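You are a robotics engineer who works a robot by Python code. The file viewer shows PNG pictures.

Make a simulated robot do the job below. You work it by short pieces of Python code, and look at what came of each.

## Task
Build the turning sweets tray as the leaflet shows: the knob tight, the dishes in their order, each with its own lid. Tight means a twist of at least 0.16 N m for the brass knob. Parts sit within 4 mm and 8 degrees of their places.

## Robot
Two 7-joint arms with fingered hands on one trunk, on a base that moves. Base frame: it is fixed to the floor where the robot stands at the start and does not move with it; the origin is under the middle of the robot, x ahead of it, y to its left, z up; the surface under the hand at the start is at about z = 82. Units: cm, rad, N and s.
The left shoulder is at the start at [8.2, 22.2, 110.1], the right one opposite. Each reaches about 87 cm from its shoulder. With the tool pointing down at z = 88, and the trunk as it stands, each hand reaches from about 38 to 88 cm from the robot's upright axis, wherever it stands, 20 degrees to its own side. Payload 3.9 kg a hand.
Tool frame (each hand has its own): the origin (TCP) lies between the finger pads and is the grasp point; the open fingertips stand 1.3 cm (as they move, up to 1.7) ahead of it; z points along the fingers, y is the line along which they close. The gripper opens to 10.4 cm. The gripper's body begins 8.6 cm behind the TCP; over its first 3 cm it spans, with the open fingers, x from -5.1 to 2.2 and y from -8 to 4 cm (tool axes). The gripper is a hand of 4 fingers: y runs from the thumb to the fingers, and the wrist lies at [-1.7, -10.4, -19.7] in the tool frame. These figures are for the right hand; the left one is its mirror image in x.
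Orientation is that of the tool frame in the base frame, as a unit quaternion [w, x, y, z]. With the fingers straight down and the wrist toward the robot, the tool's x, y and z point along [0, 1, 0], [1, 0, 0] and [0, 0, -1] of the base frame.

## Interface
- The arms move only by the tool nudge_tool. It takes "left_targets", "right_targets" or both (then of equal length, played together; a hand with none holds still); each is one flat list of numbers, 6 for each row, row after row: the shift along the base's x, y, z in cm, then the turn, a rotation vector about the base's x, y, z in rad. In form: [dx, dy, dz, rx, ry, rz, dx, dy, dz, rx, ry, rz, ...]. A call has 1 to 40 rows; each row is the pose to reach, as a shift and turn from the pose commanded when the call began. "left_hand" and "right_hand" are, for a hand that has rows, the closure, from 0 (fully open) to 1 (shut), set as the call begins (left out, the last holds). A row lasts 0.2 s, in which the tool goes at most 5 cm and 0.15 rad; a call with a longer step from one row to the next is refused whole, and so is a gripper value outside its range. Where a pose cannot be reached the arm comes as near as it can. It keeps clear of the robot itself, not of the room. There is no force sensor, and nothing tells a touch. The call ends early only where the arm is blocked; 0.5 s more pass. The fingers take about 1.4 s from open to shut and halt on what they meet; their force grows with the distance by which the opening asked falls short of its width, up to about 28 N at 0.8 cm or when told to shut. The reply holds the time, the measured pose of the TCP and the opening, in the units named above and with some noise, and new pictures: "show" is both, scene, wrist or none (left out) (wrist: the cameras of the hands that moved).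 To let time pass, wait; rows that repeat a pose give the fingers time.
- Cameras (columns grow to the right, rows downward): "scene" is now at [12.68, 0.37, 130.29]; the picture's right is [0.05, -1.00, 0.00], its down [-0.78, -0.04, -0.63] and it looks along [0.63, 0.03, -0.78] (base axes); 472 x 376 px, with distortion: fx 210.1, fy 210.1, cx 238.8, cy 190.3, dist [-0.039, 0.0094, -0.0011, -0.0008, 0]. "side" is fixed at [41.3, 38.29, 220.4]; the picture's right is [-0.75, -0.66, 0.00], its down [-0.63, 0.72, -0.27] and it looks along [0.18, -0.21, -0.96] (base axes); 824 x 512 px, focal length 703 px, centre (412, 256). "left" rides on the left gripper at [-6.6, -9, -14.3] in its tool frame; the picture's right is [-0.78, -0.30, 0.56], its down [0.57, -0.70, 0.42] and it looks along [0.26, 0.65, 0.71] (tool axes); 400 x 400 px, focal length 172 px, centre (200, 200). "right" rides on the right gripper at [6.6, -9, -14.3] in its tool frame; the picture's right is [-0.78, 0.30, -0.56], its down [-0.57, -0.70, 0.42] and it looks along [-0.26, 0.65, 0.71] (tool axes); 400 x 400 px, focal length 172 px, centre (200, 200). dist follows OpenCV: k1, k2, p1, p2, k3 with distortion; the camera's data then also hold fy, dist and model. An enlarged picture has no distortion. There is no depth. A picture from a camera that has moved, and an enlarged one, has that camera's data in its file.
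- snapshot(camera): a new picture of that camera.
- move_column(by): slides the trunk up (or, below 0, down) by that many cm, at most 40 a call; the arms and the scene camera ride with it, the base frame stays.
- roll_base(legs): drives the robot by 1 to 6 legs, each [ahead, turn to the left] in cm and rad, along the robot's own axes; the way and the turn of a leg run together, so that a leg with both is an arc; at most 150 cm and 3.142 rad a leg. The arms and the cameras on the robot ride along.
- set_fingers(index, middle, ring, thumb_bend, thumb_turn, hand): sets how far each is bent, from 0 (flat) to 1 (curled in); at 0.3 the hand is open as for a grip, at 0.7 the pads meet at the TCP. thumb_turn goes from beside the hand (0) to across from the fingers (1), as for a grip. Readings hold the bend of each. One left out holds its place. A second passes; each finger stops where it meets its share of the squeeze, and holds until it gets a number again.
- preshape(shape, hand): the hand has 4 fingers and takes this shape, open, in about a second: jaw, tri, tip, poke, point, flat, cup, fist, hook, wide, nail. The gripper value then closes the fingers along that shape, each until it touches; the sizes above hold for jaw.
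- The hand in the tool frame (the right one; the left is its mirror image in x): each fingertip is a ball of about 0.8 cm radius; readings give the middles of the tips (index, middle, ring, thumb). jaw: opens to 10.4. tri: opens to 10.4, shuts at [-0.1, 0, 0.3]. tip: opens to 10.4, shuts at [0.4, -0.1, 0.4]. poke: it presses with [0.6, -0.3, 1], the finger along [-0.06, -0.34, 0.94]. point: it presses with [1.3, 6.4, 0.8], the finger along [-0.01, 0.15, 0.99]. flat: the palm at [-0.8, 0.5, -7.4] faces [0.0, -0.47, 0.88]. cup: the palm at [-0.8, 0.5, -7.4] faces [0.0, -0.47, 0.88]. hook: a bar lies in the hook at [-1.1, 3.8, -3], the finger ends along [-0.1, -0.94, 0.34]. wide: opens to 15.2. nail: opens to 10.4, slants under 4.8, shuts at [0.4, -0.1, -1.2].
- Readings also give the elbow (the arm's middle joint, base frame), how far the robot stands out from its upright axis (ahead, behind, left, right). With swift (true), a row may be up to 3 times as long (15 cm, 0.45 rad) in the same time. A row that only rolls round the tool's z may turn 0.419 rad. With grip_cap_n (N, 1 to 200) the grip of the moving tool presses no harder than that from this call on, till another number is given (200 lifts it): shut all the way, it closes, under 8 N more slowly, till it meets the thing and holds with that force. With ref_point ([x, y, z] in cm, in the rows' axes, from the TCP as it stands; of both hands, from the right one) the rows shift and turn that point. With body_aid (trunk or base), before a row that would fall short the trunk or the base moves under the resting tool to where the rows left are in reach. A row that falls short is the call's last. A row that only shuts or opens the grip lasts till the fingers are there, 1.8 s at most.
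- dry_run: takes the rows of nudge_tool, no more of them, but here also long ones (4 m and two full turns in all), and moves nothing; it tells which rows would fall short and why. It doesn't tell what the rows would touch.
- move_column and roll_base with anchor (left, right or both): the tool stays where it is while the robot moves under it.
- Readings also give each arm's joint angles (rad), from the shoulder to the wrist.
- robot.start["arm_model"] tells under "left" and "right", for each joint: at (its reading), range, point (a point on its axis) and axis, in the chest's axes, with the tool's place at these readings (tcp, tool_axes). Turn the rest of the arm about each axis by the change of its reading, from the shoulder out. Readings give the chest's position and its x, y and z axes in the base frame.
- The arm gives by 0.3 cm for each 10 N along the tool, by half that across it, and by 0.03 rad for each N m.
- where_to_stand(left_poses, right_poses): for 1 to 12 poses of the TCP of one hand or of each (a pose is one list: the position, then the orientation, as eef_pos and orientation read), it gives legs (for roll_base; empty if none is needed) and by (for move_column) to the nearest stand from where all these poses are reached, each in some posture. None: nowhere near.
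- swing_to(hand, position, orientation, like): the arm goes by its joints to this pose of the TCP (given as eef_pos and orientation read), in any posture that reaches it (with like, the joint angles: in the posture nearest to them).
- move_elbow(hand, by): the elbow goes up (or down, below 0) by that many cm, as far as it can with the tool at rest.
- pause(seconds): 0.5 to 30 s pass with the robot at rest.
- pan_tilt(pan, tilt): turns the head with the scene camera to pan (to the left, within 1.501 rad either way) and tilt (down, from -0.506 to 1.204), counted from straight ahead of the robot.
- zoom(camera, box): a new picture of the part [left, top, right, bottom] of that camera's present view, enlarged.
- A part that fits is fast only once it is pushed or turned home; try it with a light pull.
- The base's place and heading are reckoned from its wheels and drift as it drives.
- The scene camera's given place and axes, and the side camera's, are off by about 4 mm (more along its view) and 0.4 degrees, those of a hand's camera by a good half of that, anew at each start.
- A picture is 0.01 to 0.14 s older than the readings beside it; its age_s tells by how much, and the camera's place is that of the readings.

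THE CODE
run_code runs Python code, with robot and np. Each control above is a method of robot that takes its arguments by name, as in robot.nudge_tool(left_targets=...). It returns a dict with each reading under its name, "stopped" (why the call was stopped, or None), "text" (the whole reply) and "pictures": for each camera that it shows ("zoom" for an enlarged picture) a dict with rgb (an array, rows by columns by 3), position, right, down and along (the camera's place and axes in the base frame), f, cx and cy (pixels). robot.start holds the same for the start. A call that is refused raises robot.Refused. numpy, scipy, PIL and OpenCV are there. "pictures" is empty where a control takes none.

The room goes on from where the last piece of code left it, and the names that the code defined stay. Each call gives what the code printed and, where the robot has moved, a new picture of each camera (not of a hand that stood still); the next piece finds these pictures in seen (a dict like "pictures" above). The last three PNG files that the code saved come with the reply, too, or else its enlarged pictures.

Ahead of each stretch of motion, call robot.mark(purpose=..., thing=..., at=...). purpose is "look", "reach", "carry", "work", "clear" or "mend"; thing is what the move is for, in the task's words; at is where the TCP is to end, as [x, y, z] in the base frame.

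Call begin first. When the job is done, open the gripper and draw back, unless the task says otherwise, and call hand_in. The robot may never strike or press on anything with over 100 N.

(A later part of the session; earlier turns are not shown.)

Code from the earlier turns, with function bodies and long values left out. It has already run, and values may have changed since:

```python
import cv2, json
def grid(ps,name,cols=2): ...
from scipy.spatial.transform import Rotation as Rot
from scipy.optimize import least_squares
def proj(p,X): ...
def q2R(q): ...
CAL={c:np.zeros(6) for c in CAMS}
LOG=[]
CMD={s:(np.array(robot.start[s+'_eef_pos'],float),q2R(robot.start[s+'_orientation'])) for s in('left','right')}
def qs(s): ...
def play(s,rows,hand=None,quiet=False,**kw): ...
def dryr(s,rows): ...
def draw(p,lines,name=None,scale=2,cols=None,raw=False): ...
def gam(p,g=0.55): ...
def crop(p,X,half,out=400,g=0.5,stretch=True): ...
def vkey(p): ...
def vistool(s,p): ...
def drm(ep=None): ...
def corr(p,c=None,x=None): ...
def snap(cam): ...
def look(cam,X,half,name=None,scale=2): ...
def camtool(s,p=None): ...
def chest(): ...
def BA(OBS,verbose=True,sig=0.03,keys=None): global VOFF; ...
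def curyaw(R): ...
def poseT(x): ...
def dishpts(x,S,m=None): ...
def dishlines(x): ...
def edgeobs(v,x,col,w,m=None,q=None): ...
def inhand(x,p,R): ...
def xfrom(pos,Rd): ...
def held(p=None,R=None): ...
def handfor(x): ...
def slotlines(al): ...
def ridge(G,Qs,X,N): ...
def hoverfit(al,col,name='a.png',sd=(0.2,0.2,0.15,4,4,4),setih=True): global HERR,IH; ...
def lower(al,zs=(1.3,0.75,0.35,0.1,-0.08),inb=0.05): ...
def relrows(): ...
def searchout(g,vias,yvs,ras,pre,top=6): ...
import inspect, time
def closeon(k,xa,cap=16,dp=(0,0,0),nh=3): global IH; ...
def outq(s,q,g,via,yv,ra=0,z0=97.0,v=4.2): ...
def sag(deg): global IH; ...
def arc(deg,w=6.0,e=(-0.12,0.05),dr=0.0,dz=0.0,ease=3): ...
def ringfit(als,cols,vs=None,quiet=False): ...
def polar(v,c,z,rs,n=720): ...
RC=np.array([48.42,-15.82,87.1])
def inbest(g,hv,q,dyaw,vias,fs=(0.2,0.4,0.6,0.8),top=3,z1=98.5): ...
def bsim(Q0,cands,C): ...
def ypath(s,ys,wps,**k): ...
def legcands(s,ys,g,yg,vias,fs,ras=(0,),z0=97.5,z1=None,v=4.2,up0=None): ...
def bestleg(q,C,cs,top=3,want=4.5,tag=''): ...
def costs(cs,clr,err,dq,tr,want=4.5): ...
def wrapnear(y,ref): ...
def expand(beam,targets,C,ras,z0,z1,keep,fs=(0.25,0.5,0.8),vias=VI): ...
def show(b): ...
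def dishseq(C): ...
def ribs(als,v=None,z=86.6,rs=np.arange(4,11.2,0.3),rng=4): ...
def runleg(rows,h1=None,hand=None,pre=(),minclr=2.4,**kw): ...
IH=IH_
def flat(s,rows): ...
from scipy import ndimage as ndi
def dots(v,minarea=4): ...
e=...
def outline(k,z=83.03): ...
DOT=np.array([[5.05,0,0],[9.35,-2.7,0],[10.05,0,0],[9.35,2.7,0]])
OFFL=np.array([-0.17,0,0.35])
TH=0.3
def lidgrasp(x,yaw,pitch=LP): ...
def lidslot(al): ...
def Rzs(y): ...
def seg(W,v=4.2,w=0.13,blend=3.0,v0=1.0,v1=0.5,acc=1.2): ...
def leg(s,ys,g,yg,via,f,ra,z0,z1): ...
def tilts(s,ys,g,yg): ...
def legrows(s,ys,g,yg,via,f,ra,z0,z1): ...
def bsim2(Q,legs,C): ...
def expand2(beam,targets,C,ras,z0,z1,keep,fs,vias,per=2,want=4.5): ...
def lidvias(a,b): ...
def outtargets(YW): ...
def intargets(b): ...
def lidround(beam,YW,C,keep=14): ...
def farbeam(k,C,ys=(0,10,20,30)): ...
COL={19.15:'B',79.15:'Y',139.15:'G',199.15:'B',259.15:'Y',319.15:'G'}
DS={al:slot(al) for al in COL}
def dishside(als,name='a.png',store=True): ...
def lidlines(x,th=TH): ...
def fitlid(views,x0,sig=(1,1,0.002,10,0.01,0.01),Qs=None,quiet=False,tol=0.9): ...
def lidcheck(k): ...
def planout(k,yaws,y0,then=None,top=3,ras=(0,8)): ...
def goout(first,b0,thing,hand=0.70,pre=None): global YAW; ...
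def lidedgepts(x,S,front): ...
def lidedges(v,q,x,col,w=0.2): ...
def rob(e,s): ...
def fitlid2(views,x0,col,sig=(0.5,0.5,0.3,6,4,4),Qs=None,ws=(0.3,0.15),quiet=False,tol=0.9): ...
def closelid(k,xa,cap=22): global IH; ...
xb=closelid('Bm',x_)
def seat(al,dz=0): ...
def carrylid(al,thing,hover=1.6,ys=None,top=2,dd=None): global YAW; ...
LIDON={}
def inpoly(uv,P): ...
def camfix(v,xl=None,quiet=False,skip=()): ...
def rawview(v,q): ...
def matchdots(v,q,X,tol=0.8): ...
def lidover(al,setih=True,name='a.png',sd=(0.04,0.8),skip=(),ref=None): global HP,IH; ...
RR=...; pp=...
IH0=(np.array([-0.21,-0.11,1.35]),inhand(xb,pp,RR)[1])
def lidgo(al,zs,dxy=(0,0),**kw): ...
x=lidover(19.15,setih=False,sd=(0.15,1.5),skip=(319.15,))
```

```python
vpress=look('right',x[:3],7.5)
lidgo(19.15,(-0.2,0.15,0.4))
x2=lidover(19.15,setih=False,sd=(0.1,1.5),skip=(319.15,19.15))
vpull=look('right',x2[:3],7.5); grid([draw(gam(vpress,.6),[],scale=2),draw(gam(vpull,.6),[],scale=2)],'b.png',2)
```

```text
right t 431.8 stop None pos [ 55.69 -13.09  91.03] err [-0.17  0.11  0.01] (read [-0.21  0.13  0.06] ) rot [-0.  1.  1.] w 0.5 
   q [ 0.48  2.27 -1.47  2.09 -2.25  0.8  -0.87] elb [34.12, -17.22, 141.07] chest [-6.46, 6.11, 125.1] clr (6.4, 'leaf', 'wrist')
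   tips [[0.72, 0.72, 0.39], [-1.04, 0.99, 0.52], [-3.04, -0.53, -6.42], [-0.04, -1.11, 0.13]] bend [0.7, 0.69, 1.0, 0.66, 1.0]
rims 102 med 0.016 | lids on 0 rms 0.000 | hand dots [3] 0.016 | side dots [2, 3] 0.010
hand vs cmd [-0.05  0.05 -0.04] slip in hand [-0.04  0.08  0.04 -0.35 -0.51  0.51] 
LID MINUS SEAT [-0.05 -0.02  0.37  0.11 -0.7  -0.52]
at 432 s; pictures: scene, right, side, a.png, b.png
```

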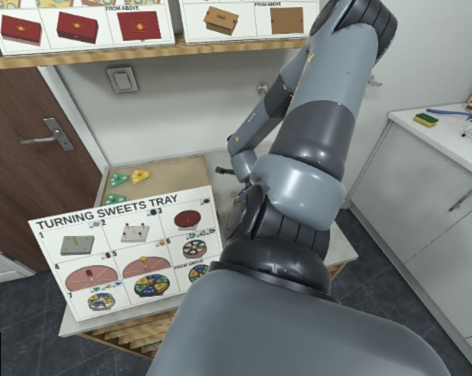

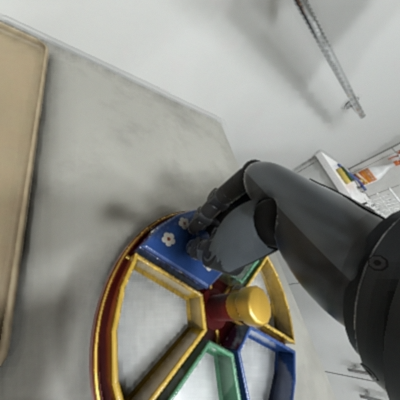

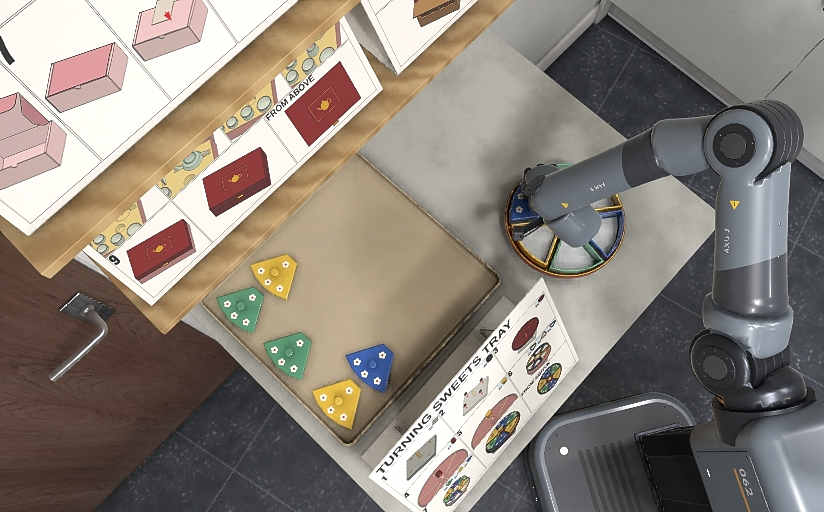

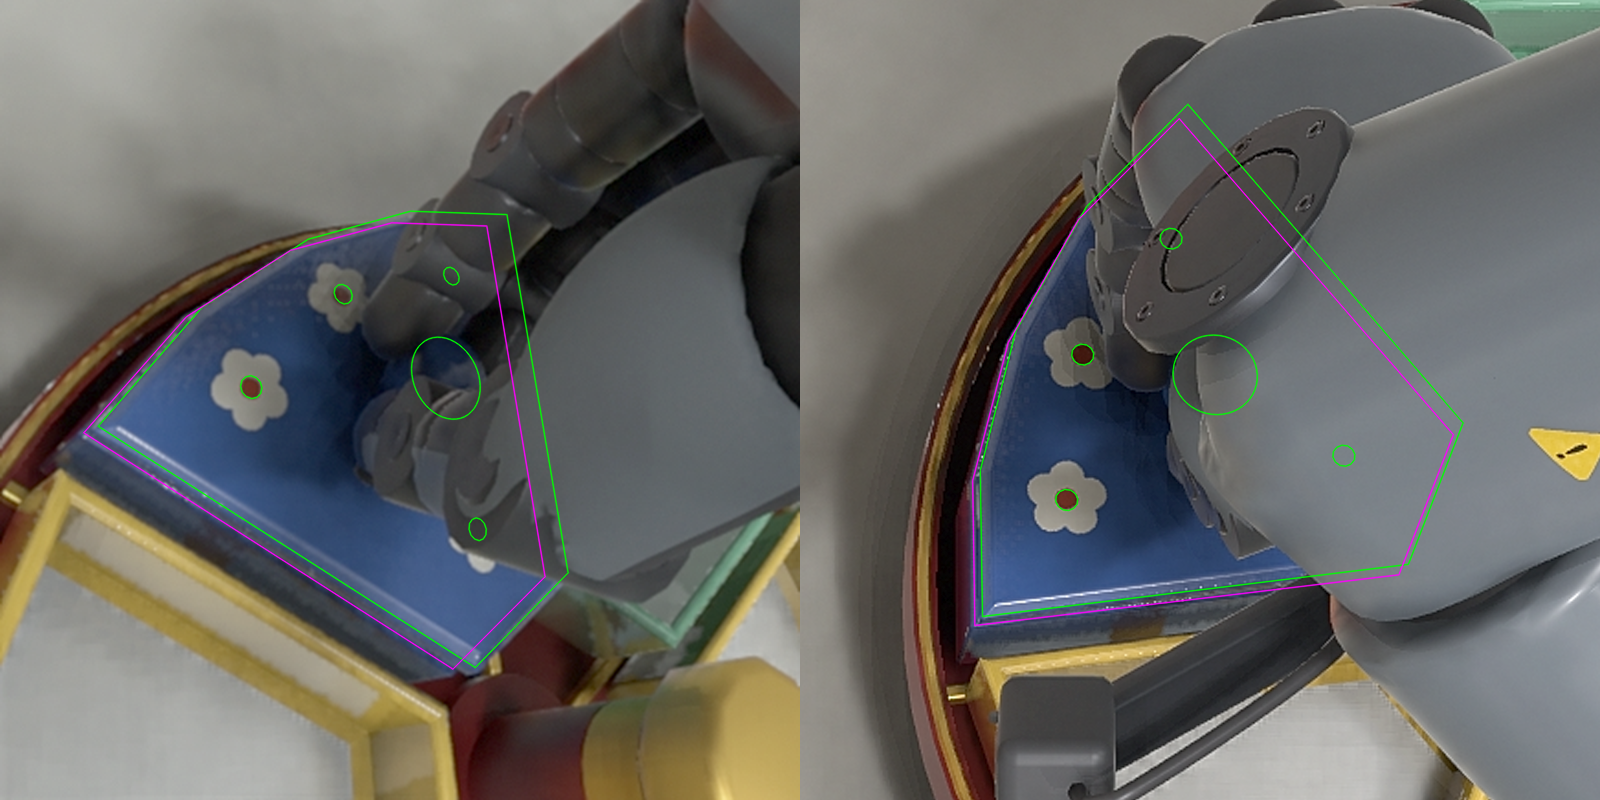

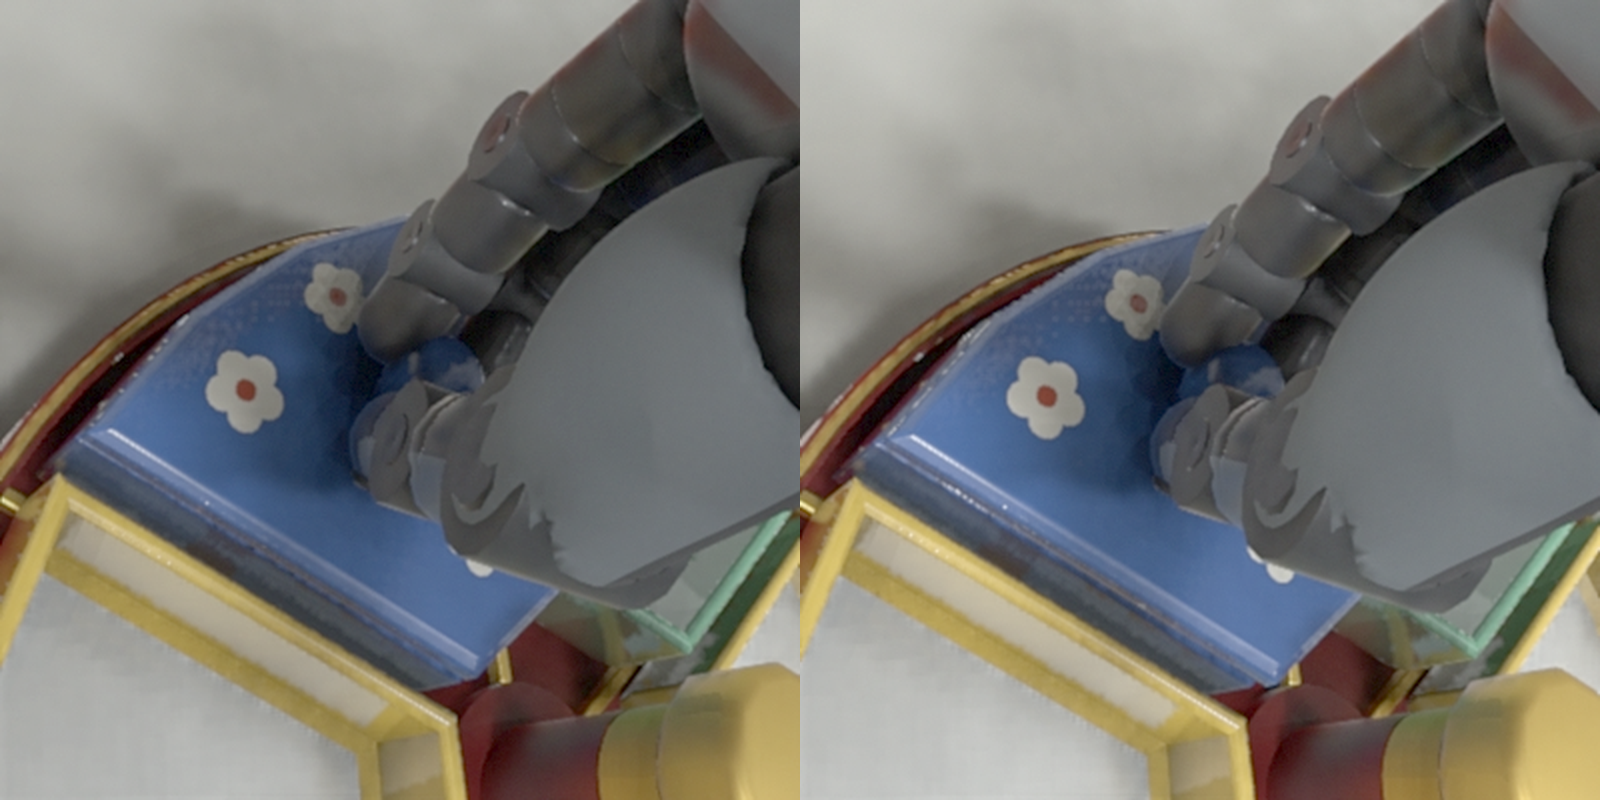

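```python
def cornercmp(va,xa_,vb,xb_,pts=((3.28,1.45),(9.97,5.3),(6.5,3.3)),half=1.6,name='c.png'):
    ims=[]
    for v,x_ in((va,xa_),(vb,xb_)):
        for a in pts: ims.append(crop(v,poseT(x_)[0]([a[0],a[1],-0.6]),half,500,.6,True))
    grid(ims,name,len(pts))
cornercmp(vpress,x,vpull,x2)
T=poseT(x2)[0]; grid([draw(gam(look('right',T([a,b,-0.5]),1.6),.6),[],scale=2) for a,b in((3.28,1.45),(9.97,5.3))],'d.png',2)
```

```text
at 432 s; pictures: c.png, d.png
```

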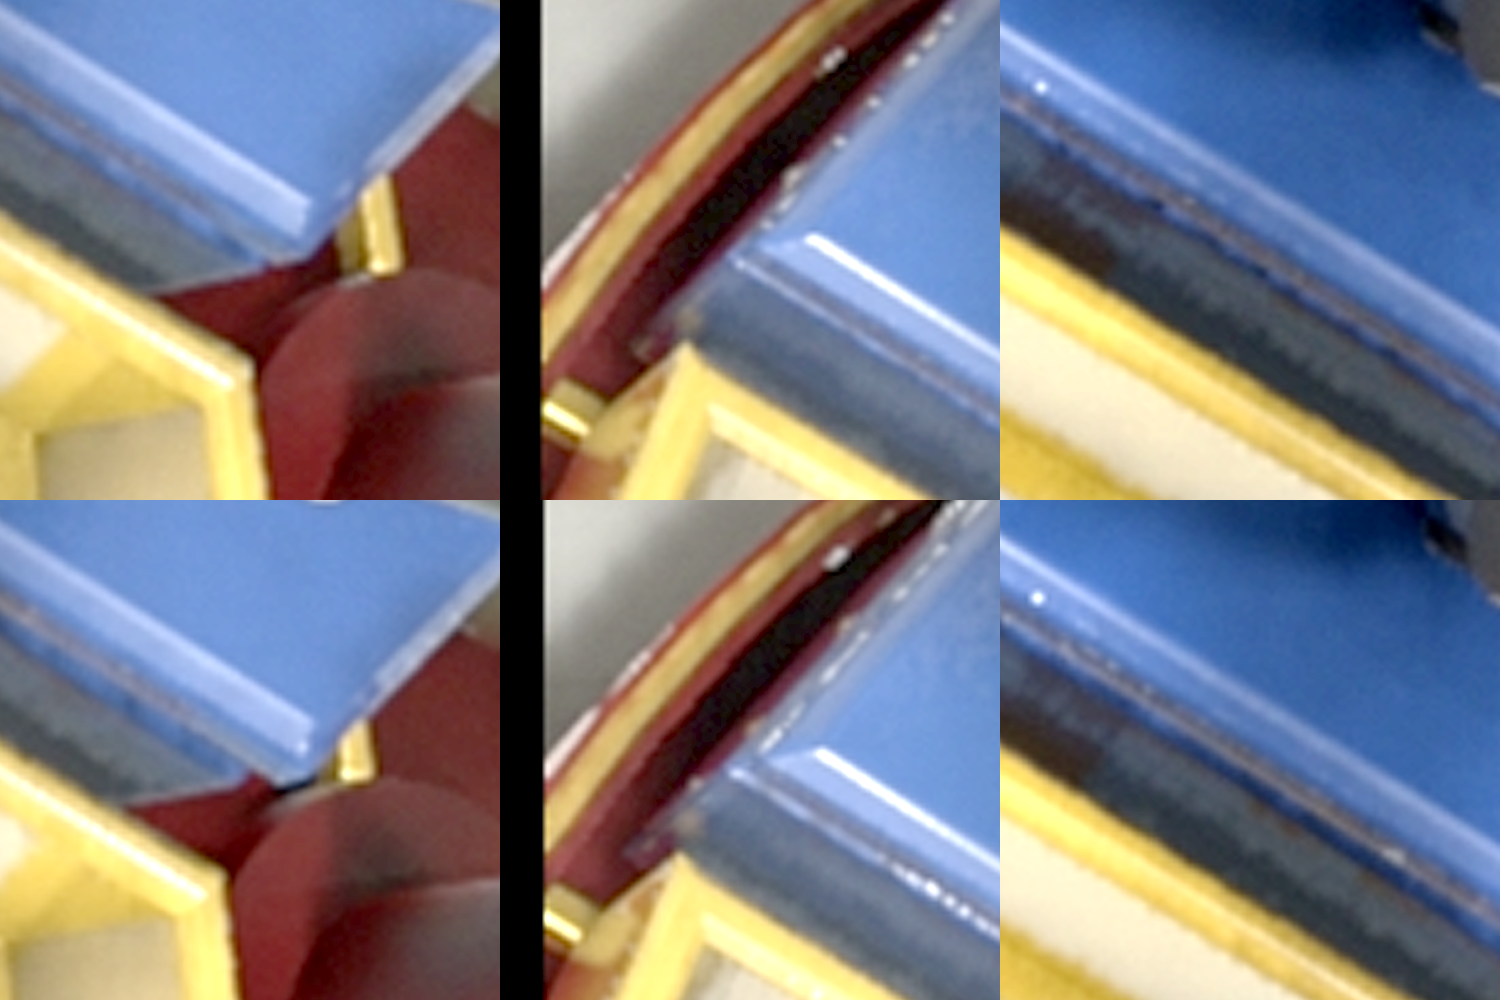

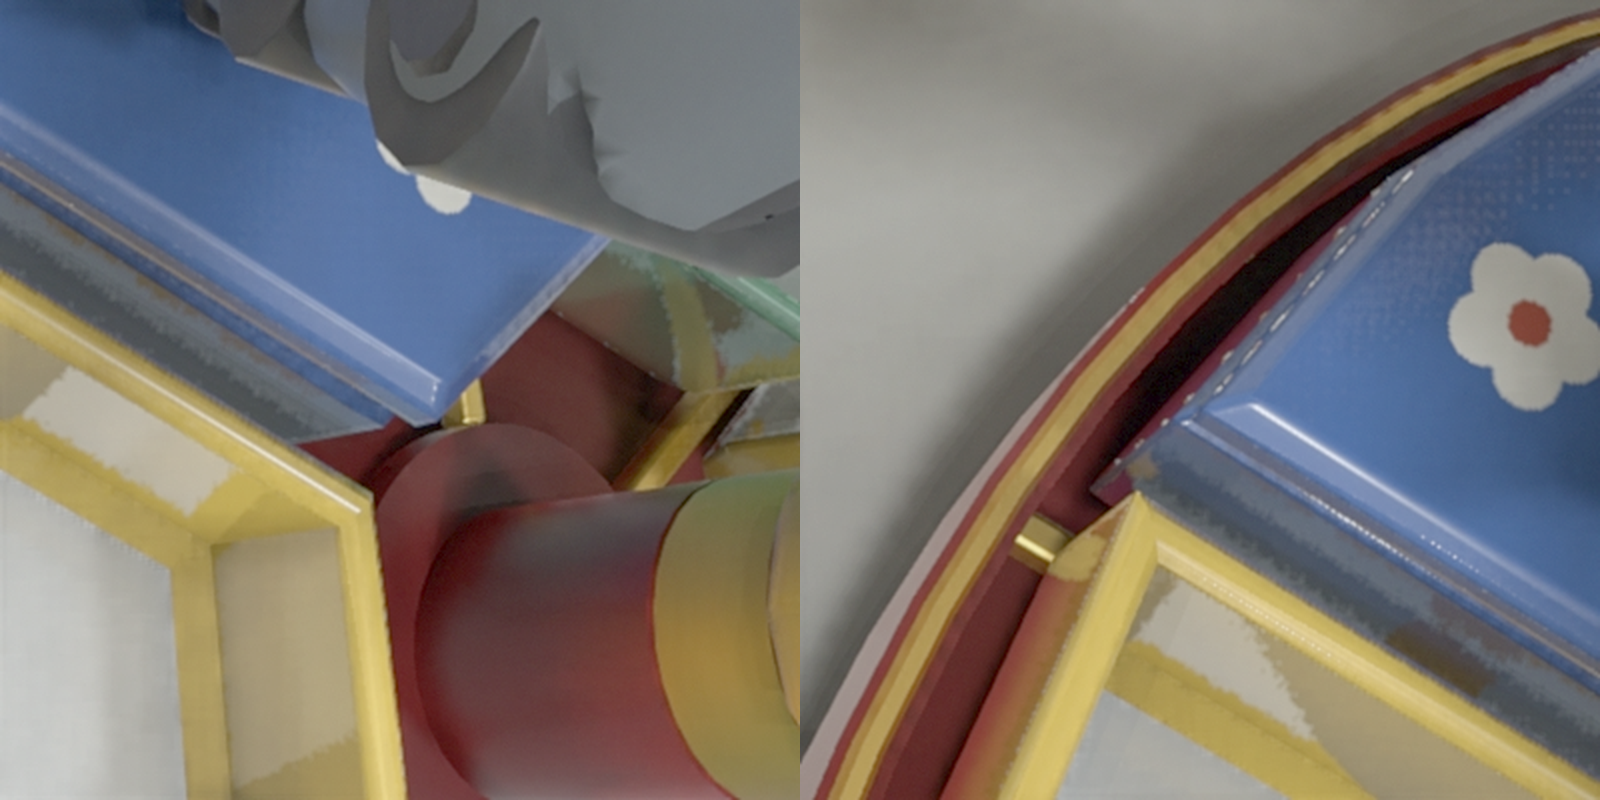

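```python
l=snap('left')
a=robot.zoom(camera='left',box=[240,115,310,185])['pictures']['zoom']; b=robot.zoom(camera='left',box=[245,0,325,70])['pictures']['zoom']; c=robot.zoom(camera='scene',box=[72,275,137,320])['pictures']['zoom']; d=robot.zoom(camera='scene',box=[95,210,160,255])['pictures']['zoom']
grid([draw(gam(p,1.3),[],scale=2) for p in (a,b)],'c.png',2); grid([draw(p,[],scale=2) for p in (c,d)],'d.png',2)
e=robot.zoom(camera='side',box=[415,455,500,512])['pictures']['zoom']; draw(e,[],'e.png',scale=2);
```

```text
Traceback (most recent call last):
  File "code236", line 3, in <module>
    grid([draw(gam(p,1.3),[],scale=2) for p in (a,b)],'c.png',2); grid([draw(p,[],scale=2) for p in (c,d)],'d.png',2)
          ~~~~^^^^^^^^^^^^^^^^^^^^^^^
  File "code23", line 12, in draw
    q=p if raw else corr(p)
                    ~~~~^^^
  File "code72", line 6, in corr
    c=c or p['cam']; x=CAL[c] if x is None else x
           ~^^^^^^^
KeyError: 'cam'
at 432 s; pictures: 1578_zoom.png, 1579_zoom.png, 1580_zoom.png
```

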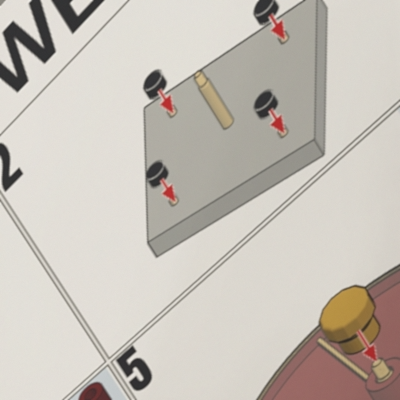

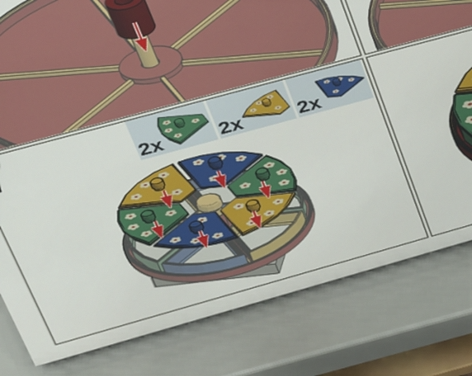

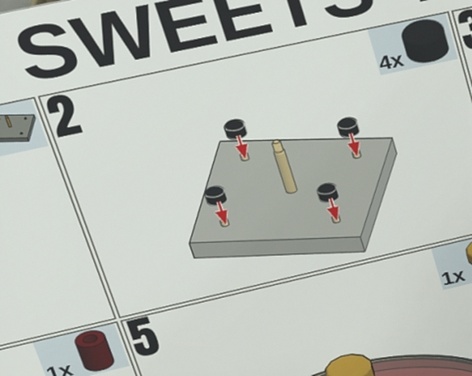

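```python
IH=inhand(x2,*CMD['right'])
robot.mark(purpose='work',thing='blue lid',at=[round(float(a),1) for a in handfor(seat(19.15))[0]])
lidgo(19.15,(0.1,-0.2,-0.6,-1.0,-1.3,-1.3))
x=lidover(19.15,setih=False,sd=(0.2,1.5),skip=(319.15,),name='b.png'); zp=[look('right',poseT(x)[0]([a,b,-0.5]),1.6) for a,b in((3.28,1.45),(9.97,5.3))]
slip=x[2]-held(*HP)[2]; print('slip',slip)
lidgo(19.15,(-0.7,-0.1,0.3,0.6-slip))
x2=lidover(19.15,setih=False,sd=(0.2,1.5),skip=(319.15,19.15)); zq=[look('right',poseT(x2)[0]([a,b,-0.5]),1.6) for a,b in((3.28,1.45),(9.97,5.3))]
grid([draw(gam(v,.6),[],scale=2) for v in zp+zq],'c.png',2)
```

```text
right t 433.1 stop None pos [ 55.92 -13.04  90.66] err [0.   0.17 1.31] (read [-0.14  0.06  1.42] ) rot [ -3. -13.   6.] w 0.52 
   q [ 0.48  2.25 -1.48  2.06 -2.26  0.78 -0.86] elb [34.38, -17.16, 140.53] chest [-6.87, 6.17, 125.08] clr (6.5, 'leaf', 'wrist')
   tips [[0.67, 0.91, 0.42], [-1.06, 1.02, 0.43], [-3.04, -0.53, -6.42], [-0.04, -1.11, 0.13]] bend [0.7, 0.69, 1.0, 0.66, 1.0]
rims 107 med 0.041 | lids on 0 rms 0.000 | hand dots [2, 3] 0.006 | side dots [2, 3] 0.004
hand vs cmd [0.05 0.07 1.15] slip in hand [-0.06  0.13  0.07 -0.3  -0.3   0.79] 
LID MINUS SEAT [ 0.15 -0.03 -0.15 -0.01  0.05 -0.95]
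slip 0.007707528096631222
right t 434.3 stop None pos [ 55.74 -13.19  91.28] err [-0.18  0.01  0.04] (read [-0.23 -0.02  0.06] ) rot [-3. -2.  4.] w 0.47 
   q [ 0.52  2.29 -1.5   2.09 -2.23  0.78 -0.91] elb [33.47, -17.45, 140.77] chest [-6.33, 6.03, 124.9] clr (6.7, 'leaf', 'wrist')
   tips [[0.67, 0.81, 0.45], [-1.03, 0.96, 0.42], [-3.04, -0.53, -6.42], [-0.04, -1.11, 0.13]] bend [0.7, 0.69, 1.0, 0.66, 1.0]
rims 109 med 0.021 | lids on 0 rms 0.000 | hand dots [3] 0.016 | side dots [2, 3] 0.010
hand vs cmd [-0.1   0.04 -0.02] slip in hand [-0.06  0.15  0.15 -0.14 -0.41  0.76] 
LID MINUS SEAT [-0.01 -0.06  0.5  -0.06  0.08 -0.06]
at 434 s; pictures: scene, side, b.png, a.png, c.png
```

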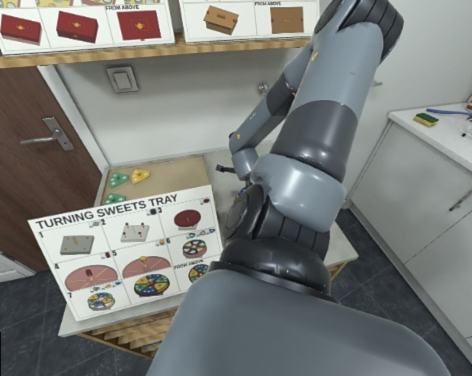

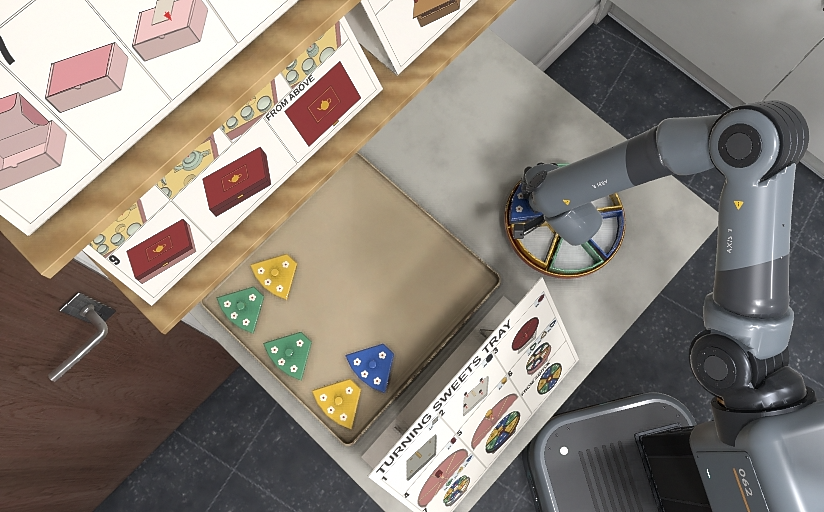

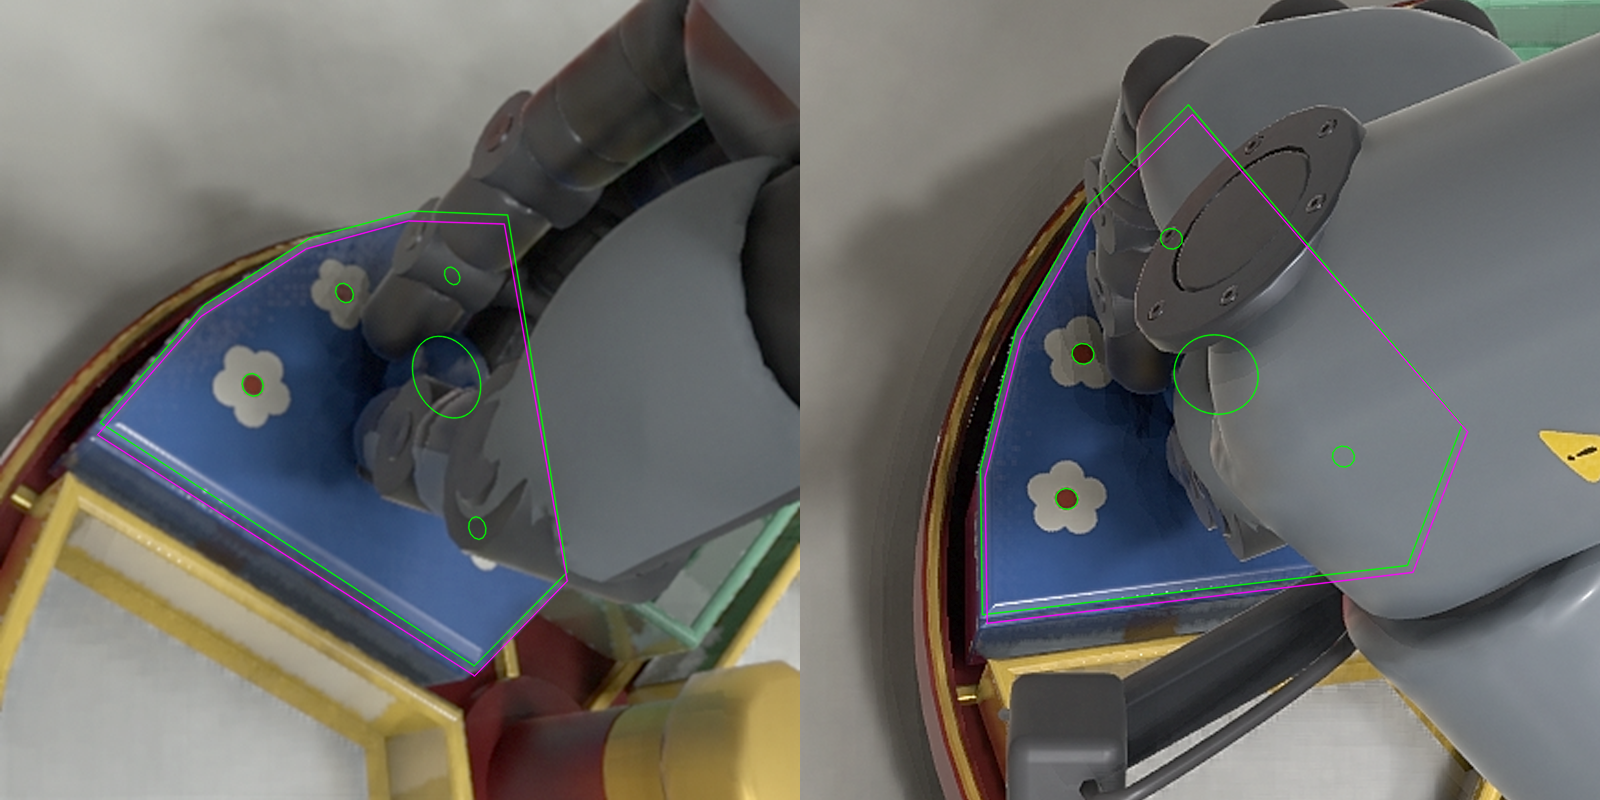

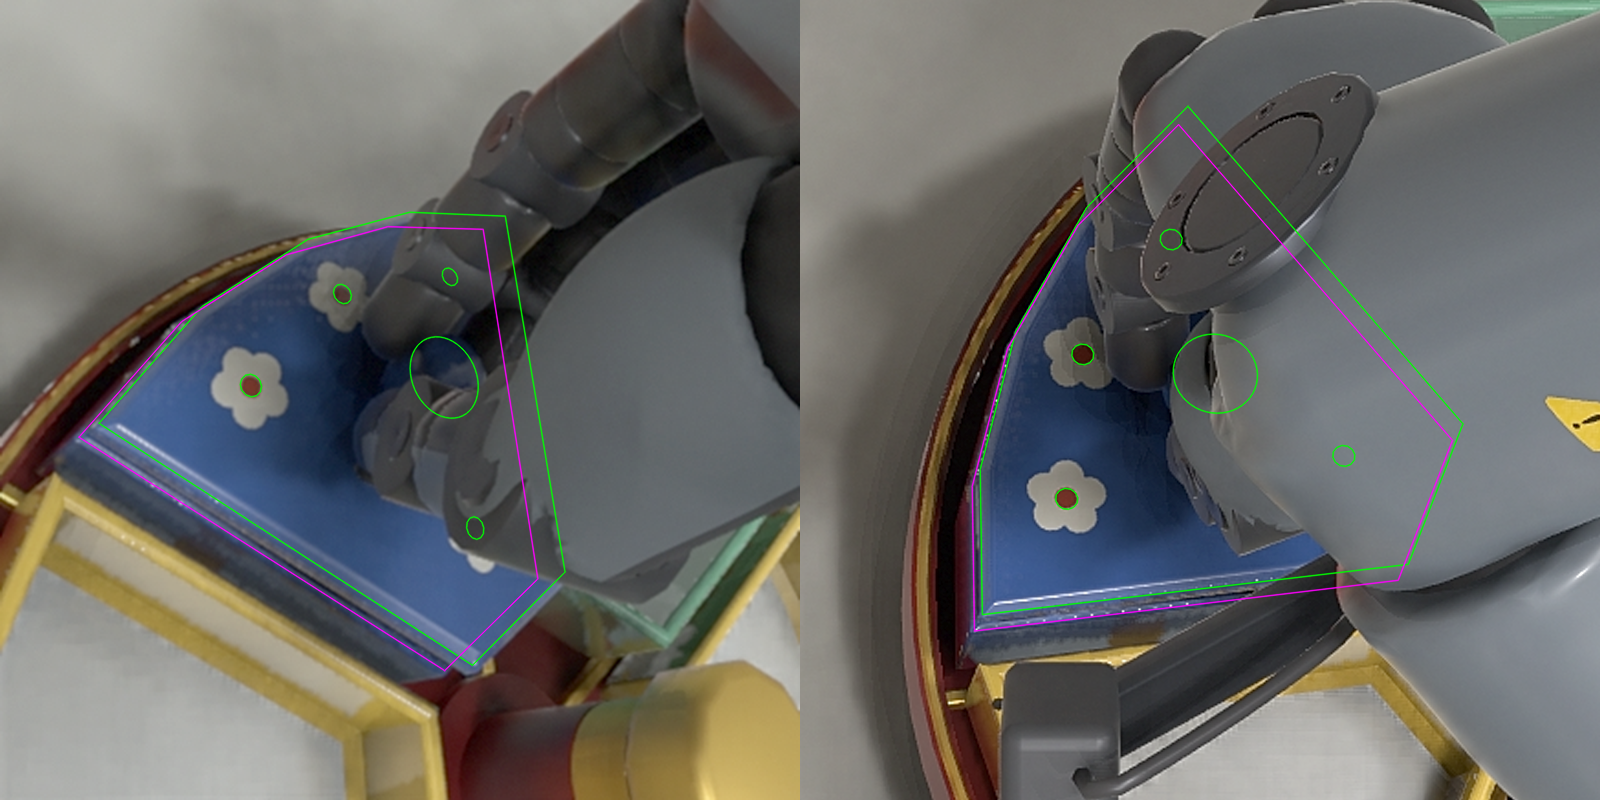

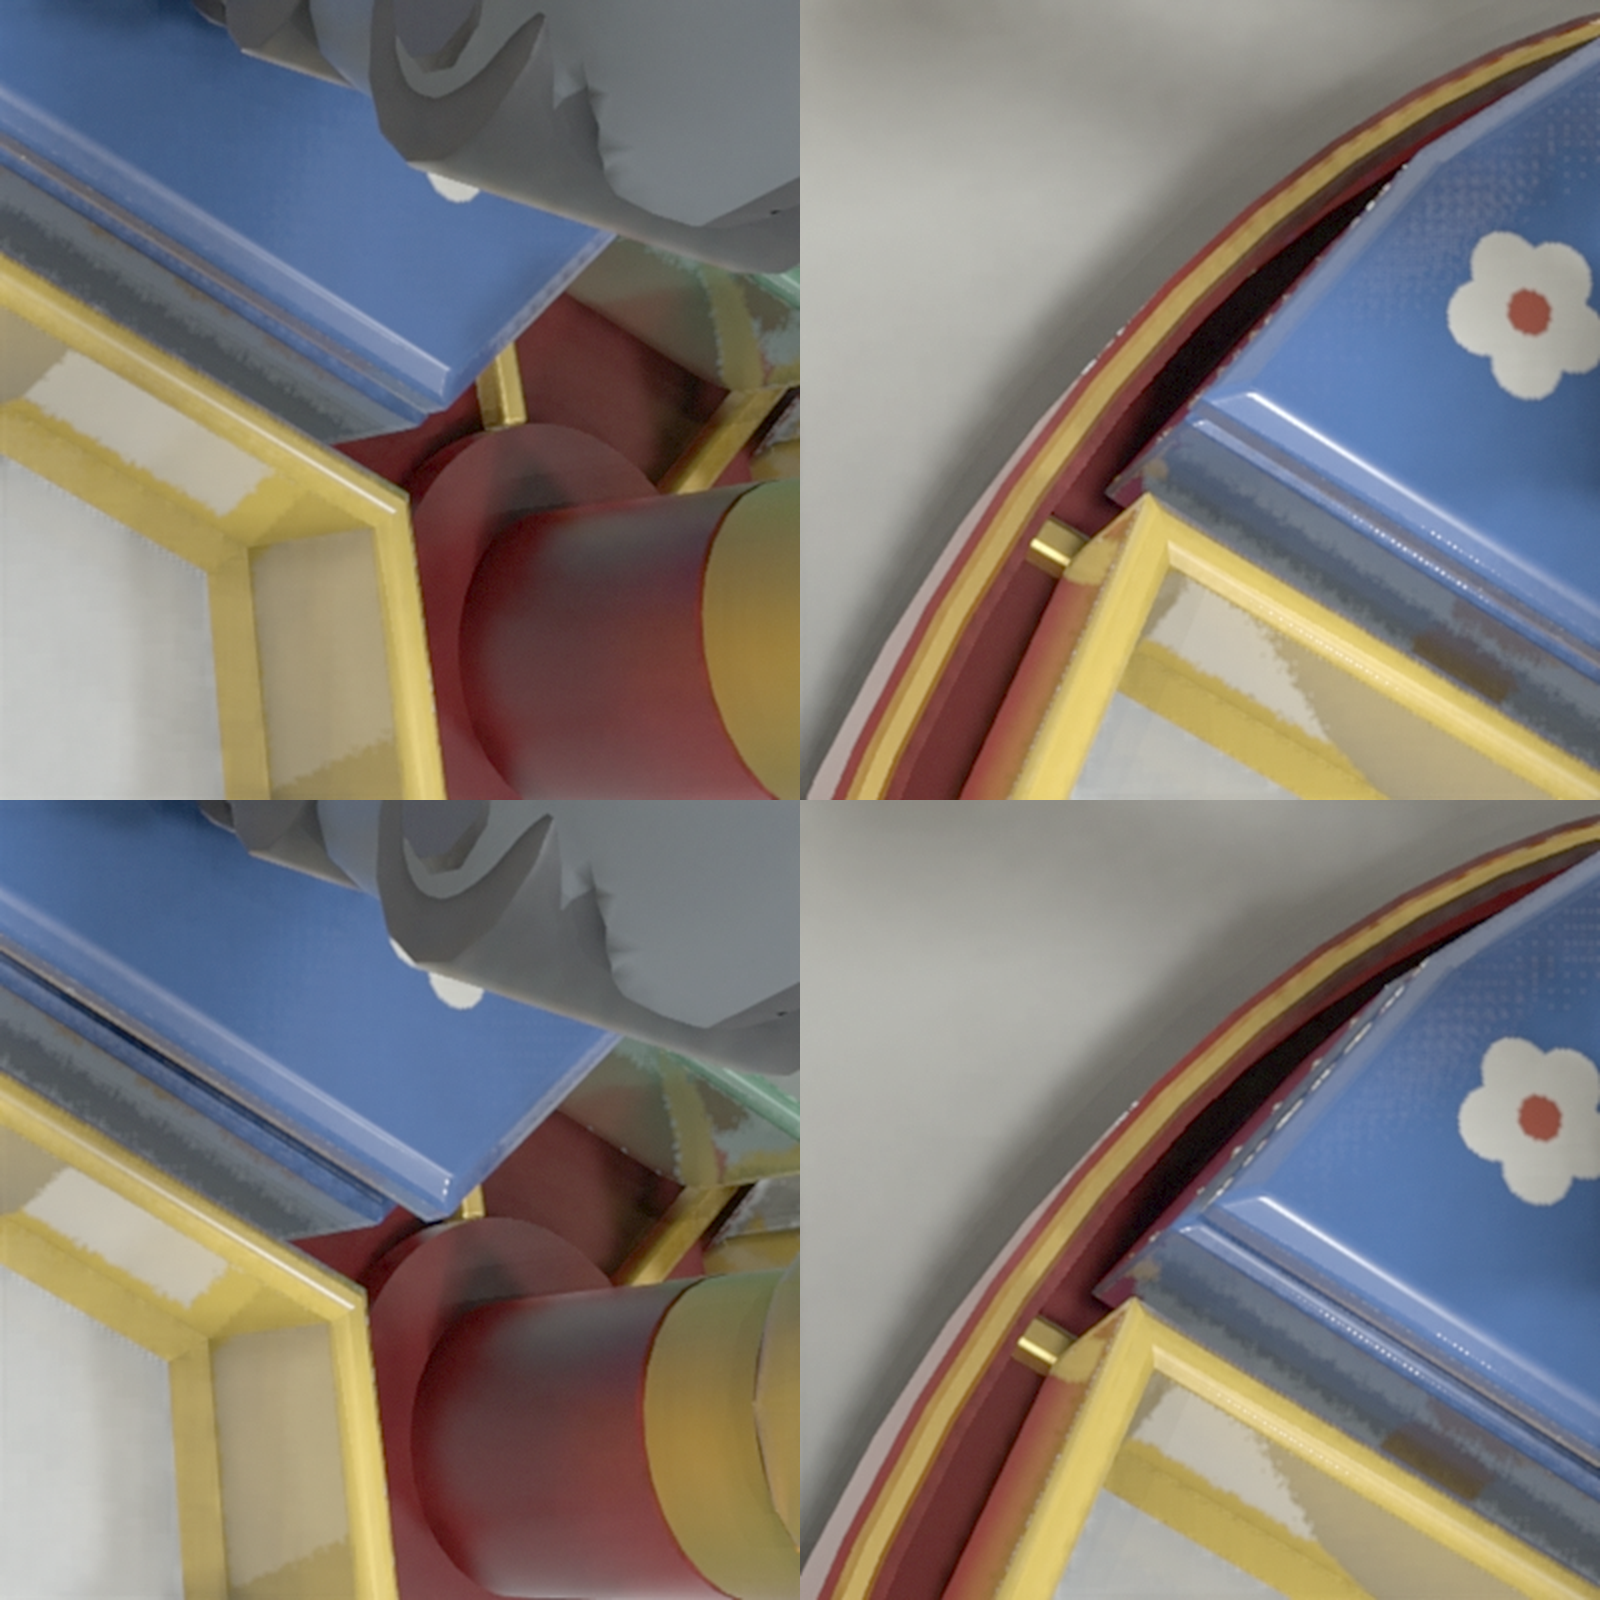

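```python
IH=inhand(x2,*CMD['right'])
robot.mark(purpose='mend',thing='blue lid',at=[round(float(a),1) for a in handfor(seat(19.15))[0]])
lidgo(19.15,(1.2,1.7,1.2,0.55,0.15,-0.2,-0.6,-1.0,-1.1,-0.6,-0.2))
p,R=CMD['right']; play('right',[(p,R)]*2,hand=1,grip_cap_n=2)
x=lidover(19.15,setih=False,sd=(0.2,1.5),skip=(319.15,),name='b.png'); zp=[look('right',poseT(x)[0]([a,b,-0.5]),1.6) for a,b in((3.28,1.45),(9.97,5.3))]
play('right',[(p+[0,0,d],R) for d in (0.15,0.35,0.55)])
x2=lidover(19.15,setih=False,sd=(0.3,1.5),skip=(319.15,19.15)); zq=[look('right',poseT(x2)[0]([a,b,-0.5]),1.6) for a,b in((3.28,1.45),(9.97,5.3))]
grid([draw(gam(v,.6),[],scale=2) for v in zp+zq],'c.png',2)
```

```text
right t 436.7 stop None pos [ 55.9  -13.12  90.8 ] err [-0.03  0.02  0.26] (read [-0.04  0.1   0.19] ) rot [-2. -3.  1.] w 0.48 
   q [ 0.51  2.27 -1.5   2.07 -2.24  0.79 -0.9 ] elb [34.02, -17.4, 140.45] chest [-6.65, 6.12, 124.93] clr (6.4, 'leaf', 'wrist')
   tips [[0.67, 0.81, 0.45], [-1.07, 0.89, 0.37], [-3.04, -0.53, -6.42], [-0.04, -1.11, 0.13]] bend [0.7, 0.69, 1.0, 0.66, 1.0]
right t 437.5 stop None pos [ 55.9  -13.13  90.81] err [-0.02  0.01  0.28] (read [-0.03  0.09  0.21] ) rot [-2. -3.  1.] w 0.62 
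   q [ 0.51  2.27 -1.5   2.07 -2.24  0.79 -0.9 ] elb [34.02, -17.4, 140.45] chest [-6.65, 6.12, 124.96] clr (6.4, 'leaf', 'wrist')
   tips [[0.78, 0.93, 0.4], [-1.13, 0.93, 0.39], [-3.02, -0.41, -6.4], [0.05, -1.34, 0.27]] bend [0.69, 0.68, 1.0, 0.66, 1.0]
rims 116 med 0.053 | lids on 0 rms 0.000 | hand dots [3] 0.014 | side dots [2, 3] 0.007
hand vs cmd [0.04 0.03 0.07] slip in hand [-0.03  0.1   0.09 -0.61 -0.41  0.6 ] 
LID MINUS SEAT [ 0.13  0.04 -0.05 -0.06 -0.29 -0.47]
right t 438.6 stop None pos [ 55.87 -13.1   91.25] err [-0.05  0.03  0.16] (read [-0.06 -0.05  0.08] ) rot [-1.  1.  1.] w 0.79 
   q [ 0.51  2.28 -1.49  2.08 -2.22  0.78 -0.91] elb [33.79, -17.59, 140.98] chest [-6.37, 6.14, 124.97] clr (6.5, 'leaf', 'wrist')
   tips [[0.82, 1.03, 0.34], [-1.11, 1.14, 0.35], [-3.03, -0.58, -5.87], [-0.01, -1.38, 0.28]] bend [0.68, 0.67, 0.98, 0.65, 1.0]
rims 109 med 0.025 | lids on 0 rms 0.000 | hand dots [3] 0.013 | side dots [2, 3] 0.006
hand vs cmd [-0.03  0.11 -0.01] slip in hand [-0.01  0.13  0.16  0.04 -0.12 -0.07] 
LID MINUS SEAT [0.09 0.12 0.35 0.71 0.49 0.13]
at 439 s; pictures: scene, right, side, b.png, a.png, c.png
```

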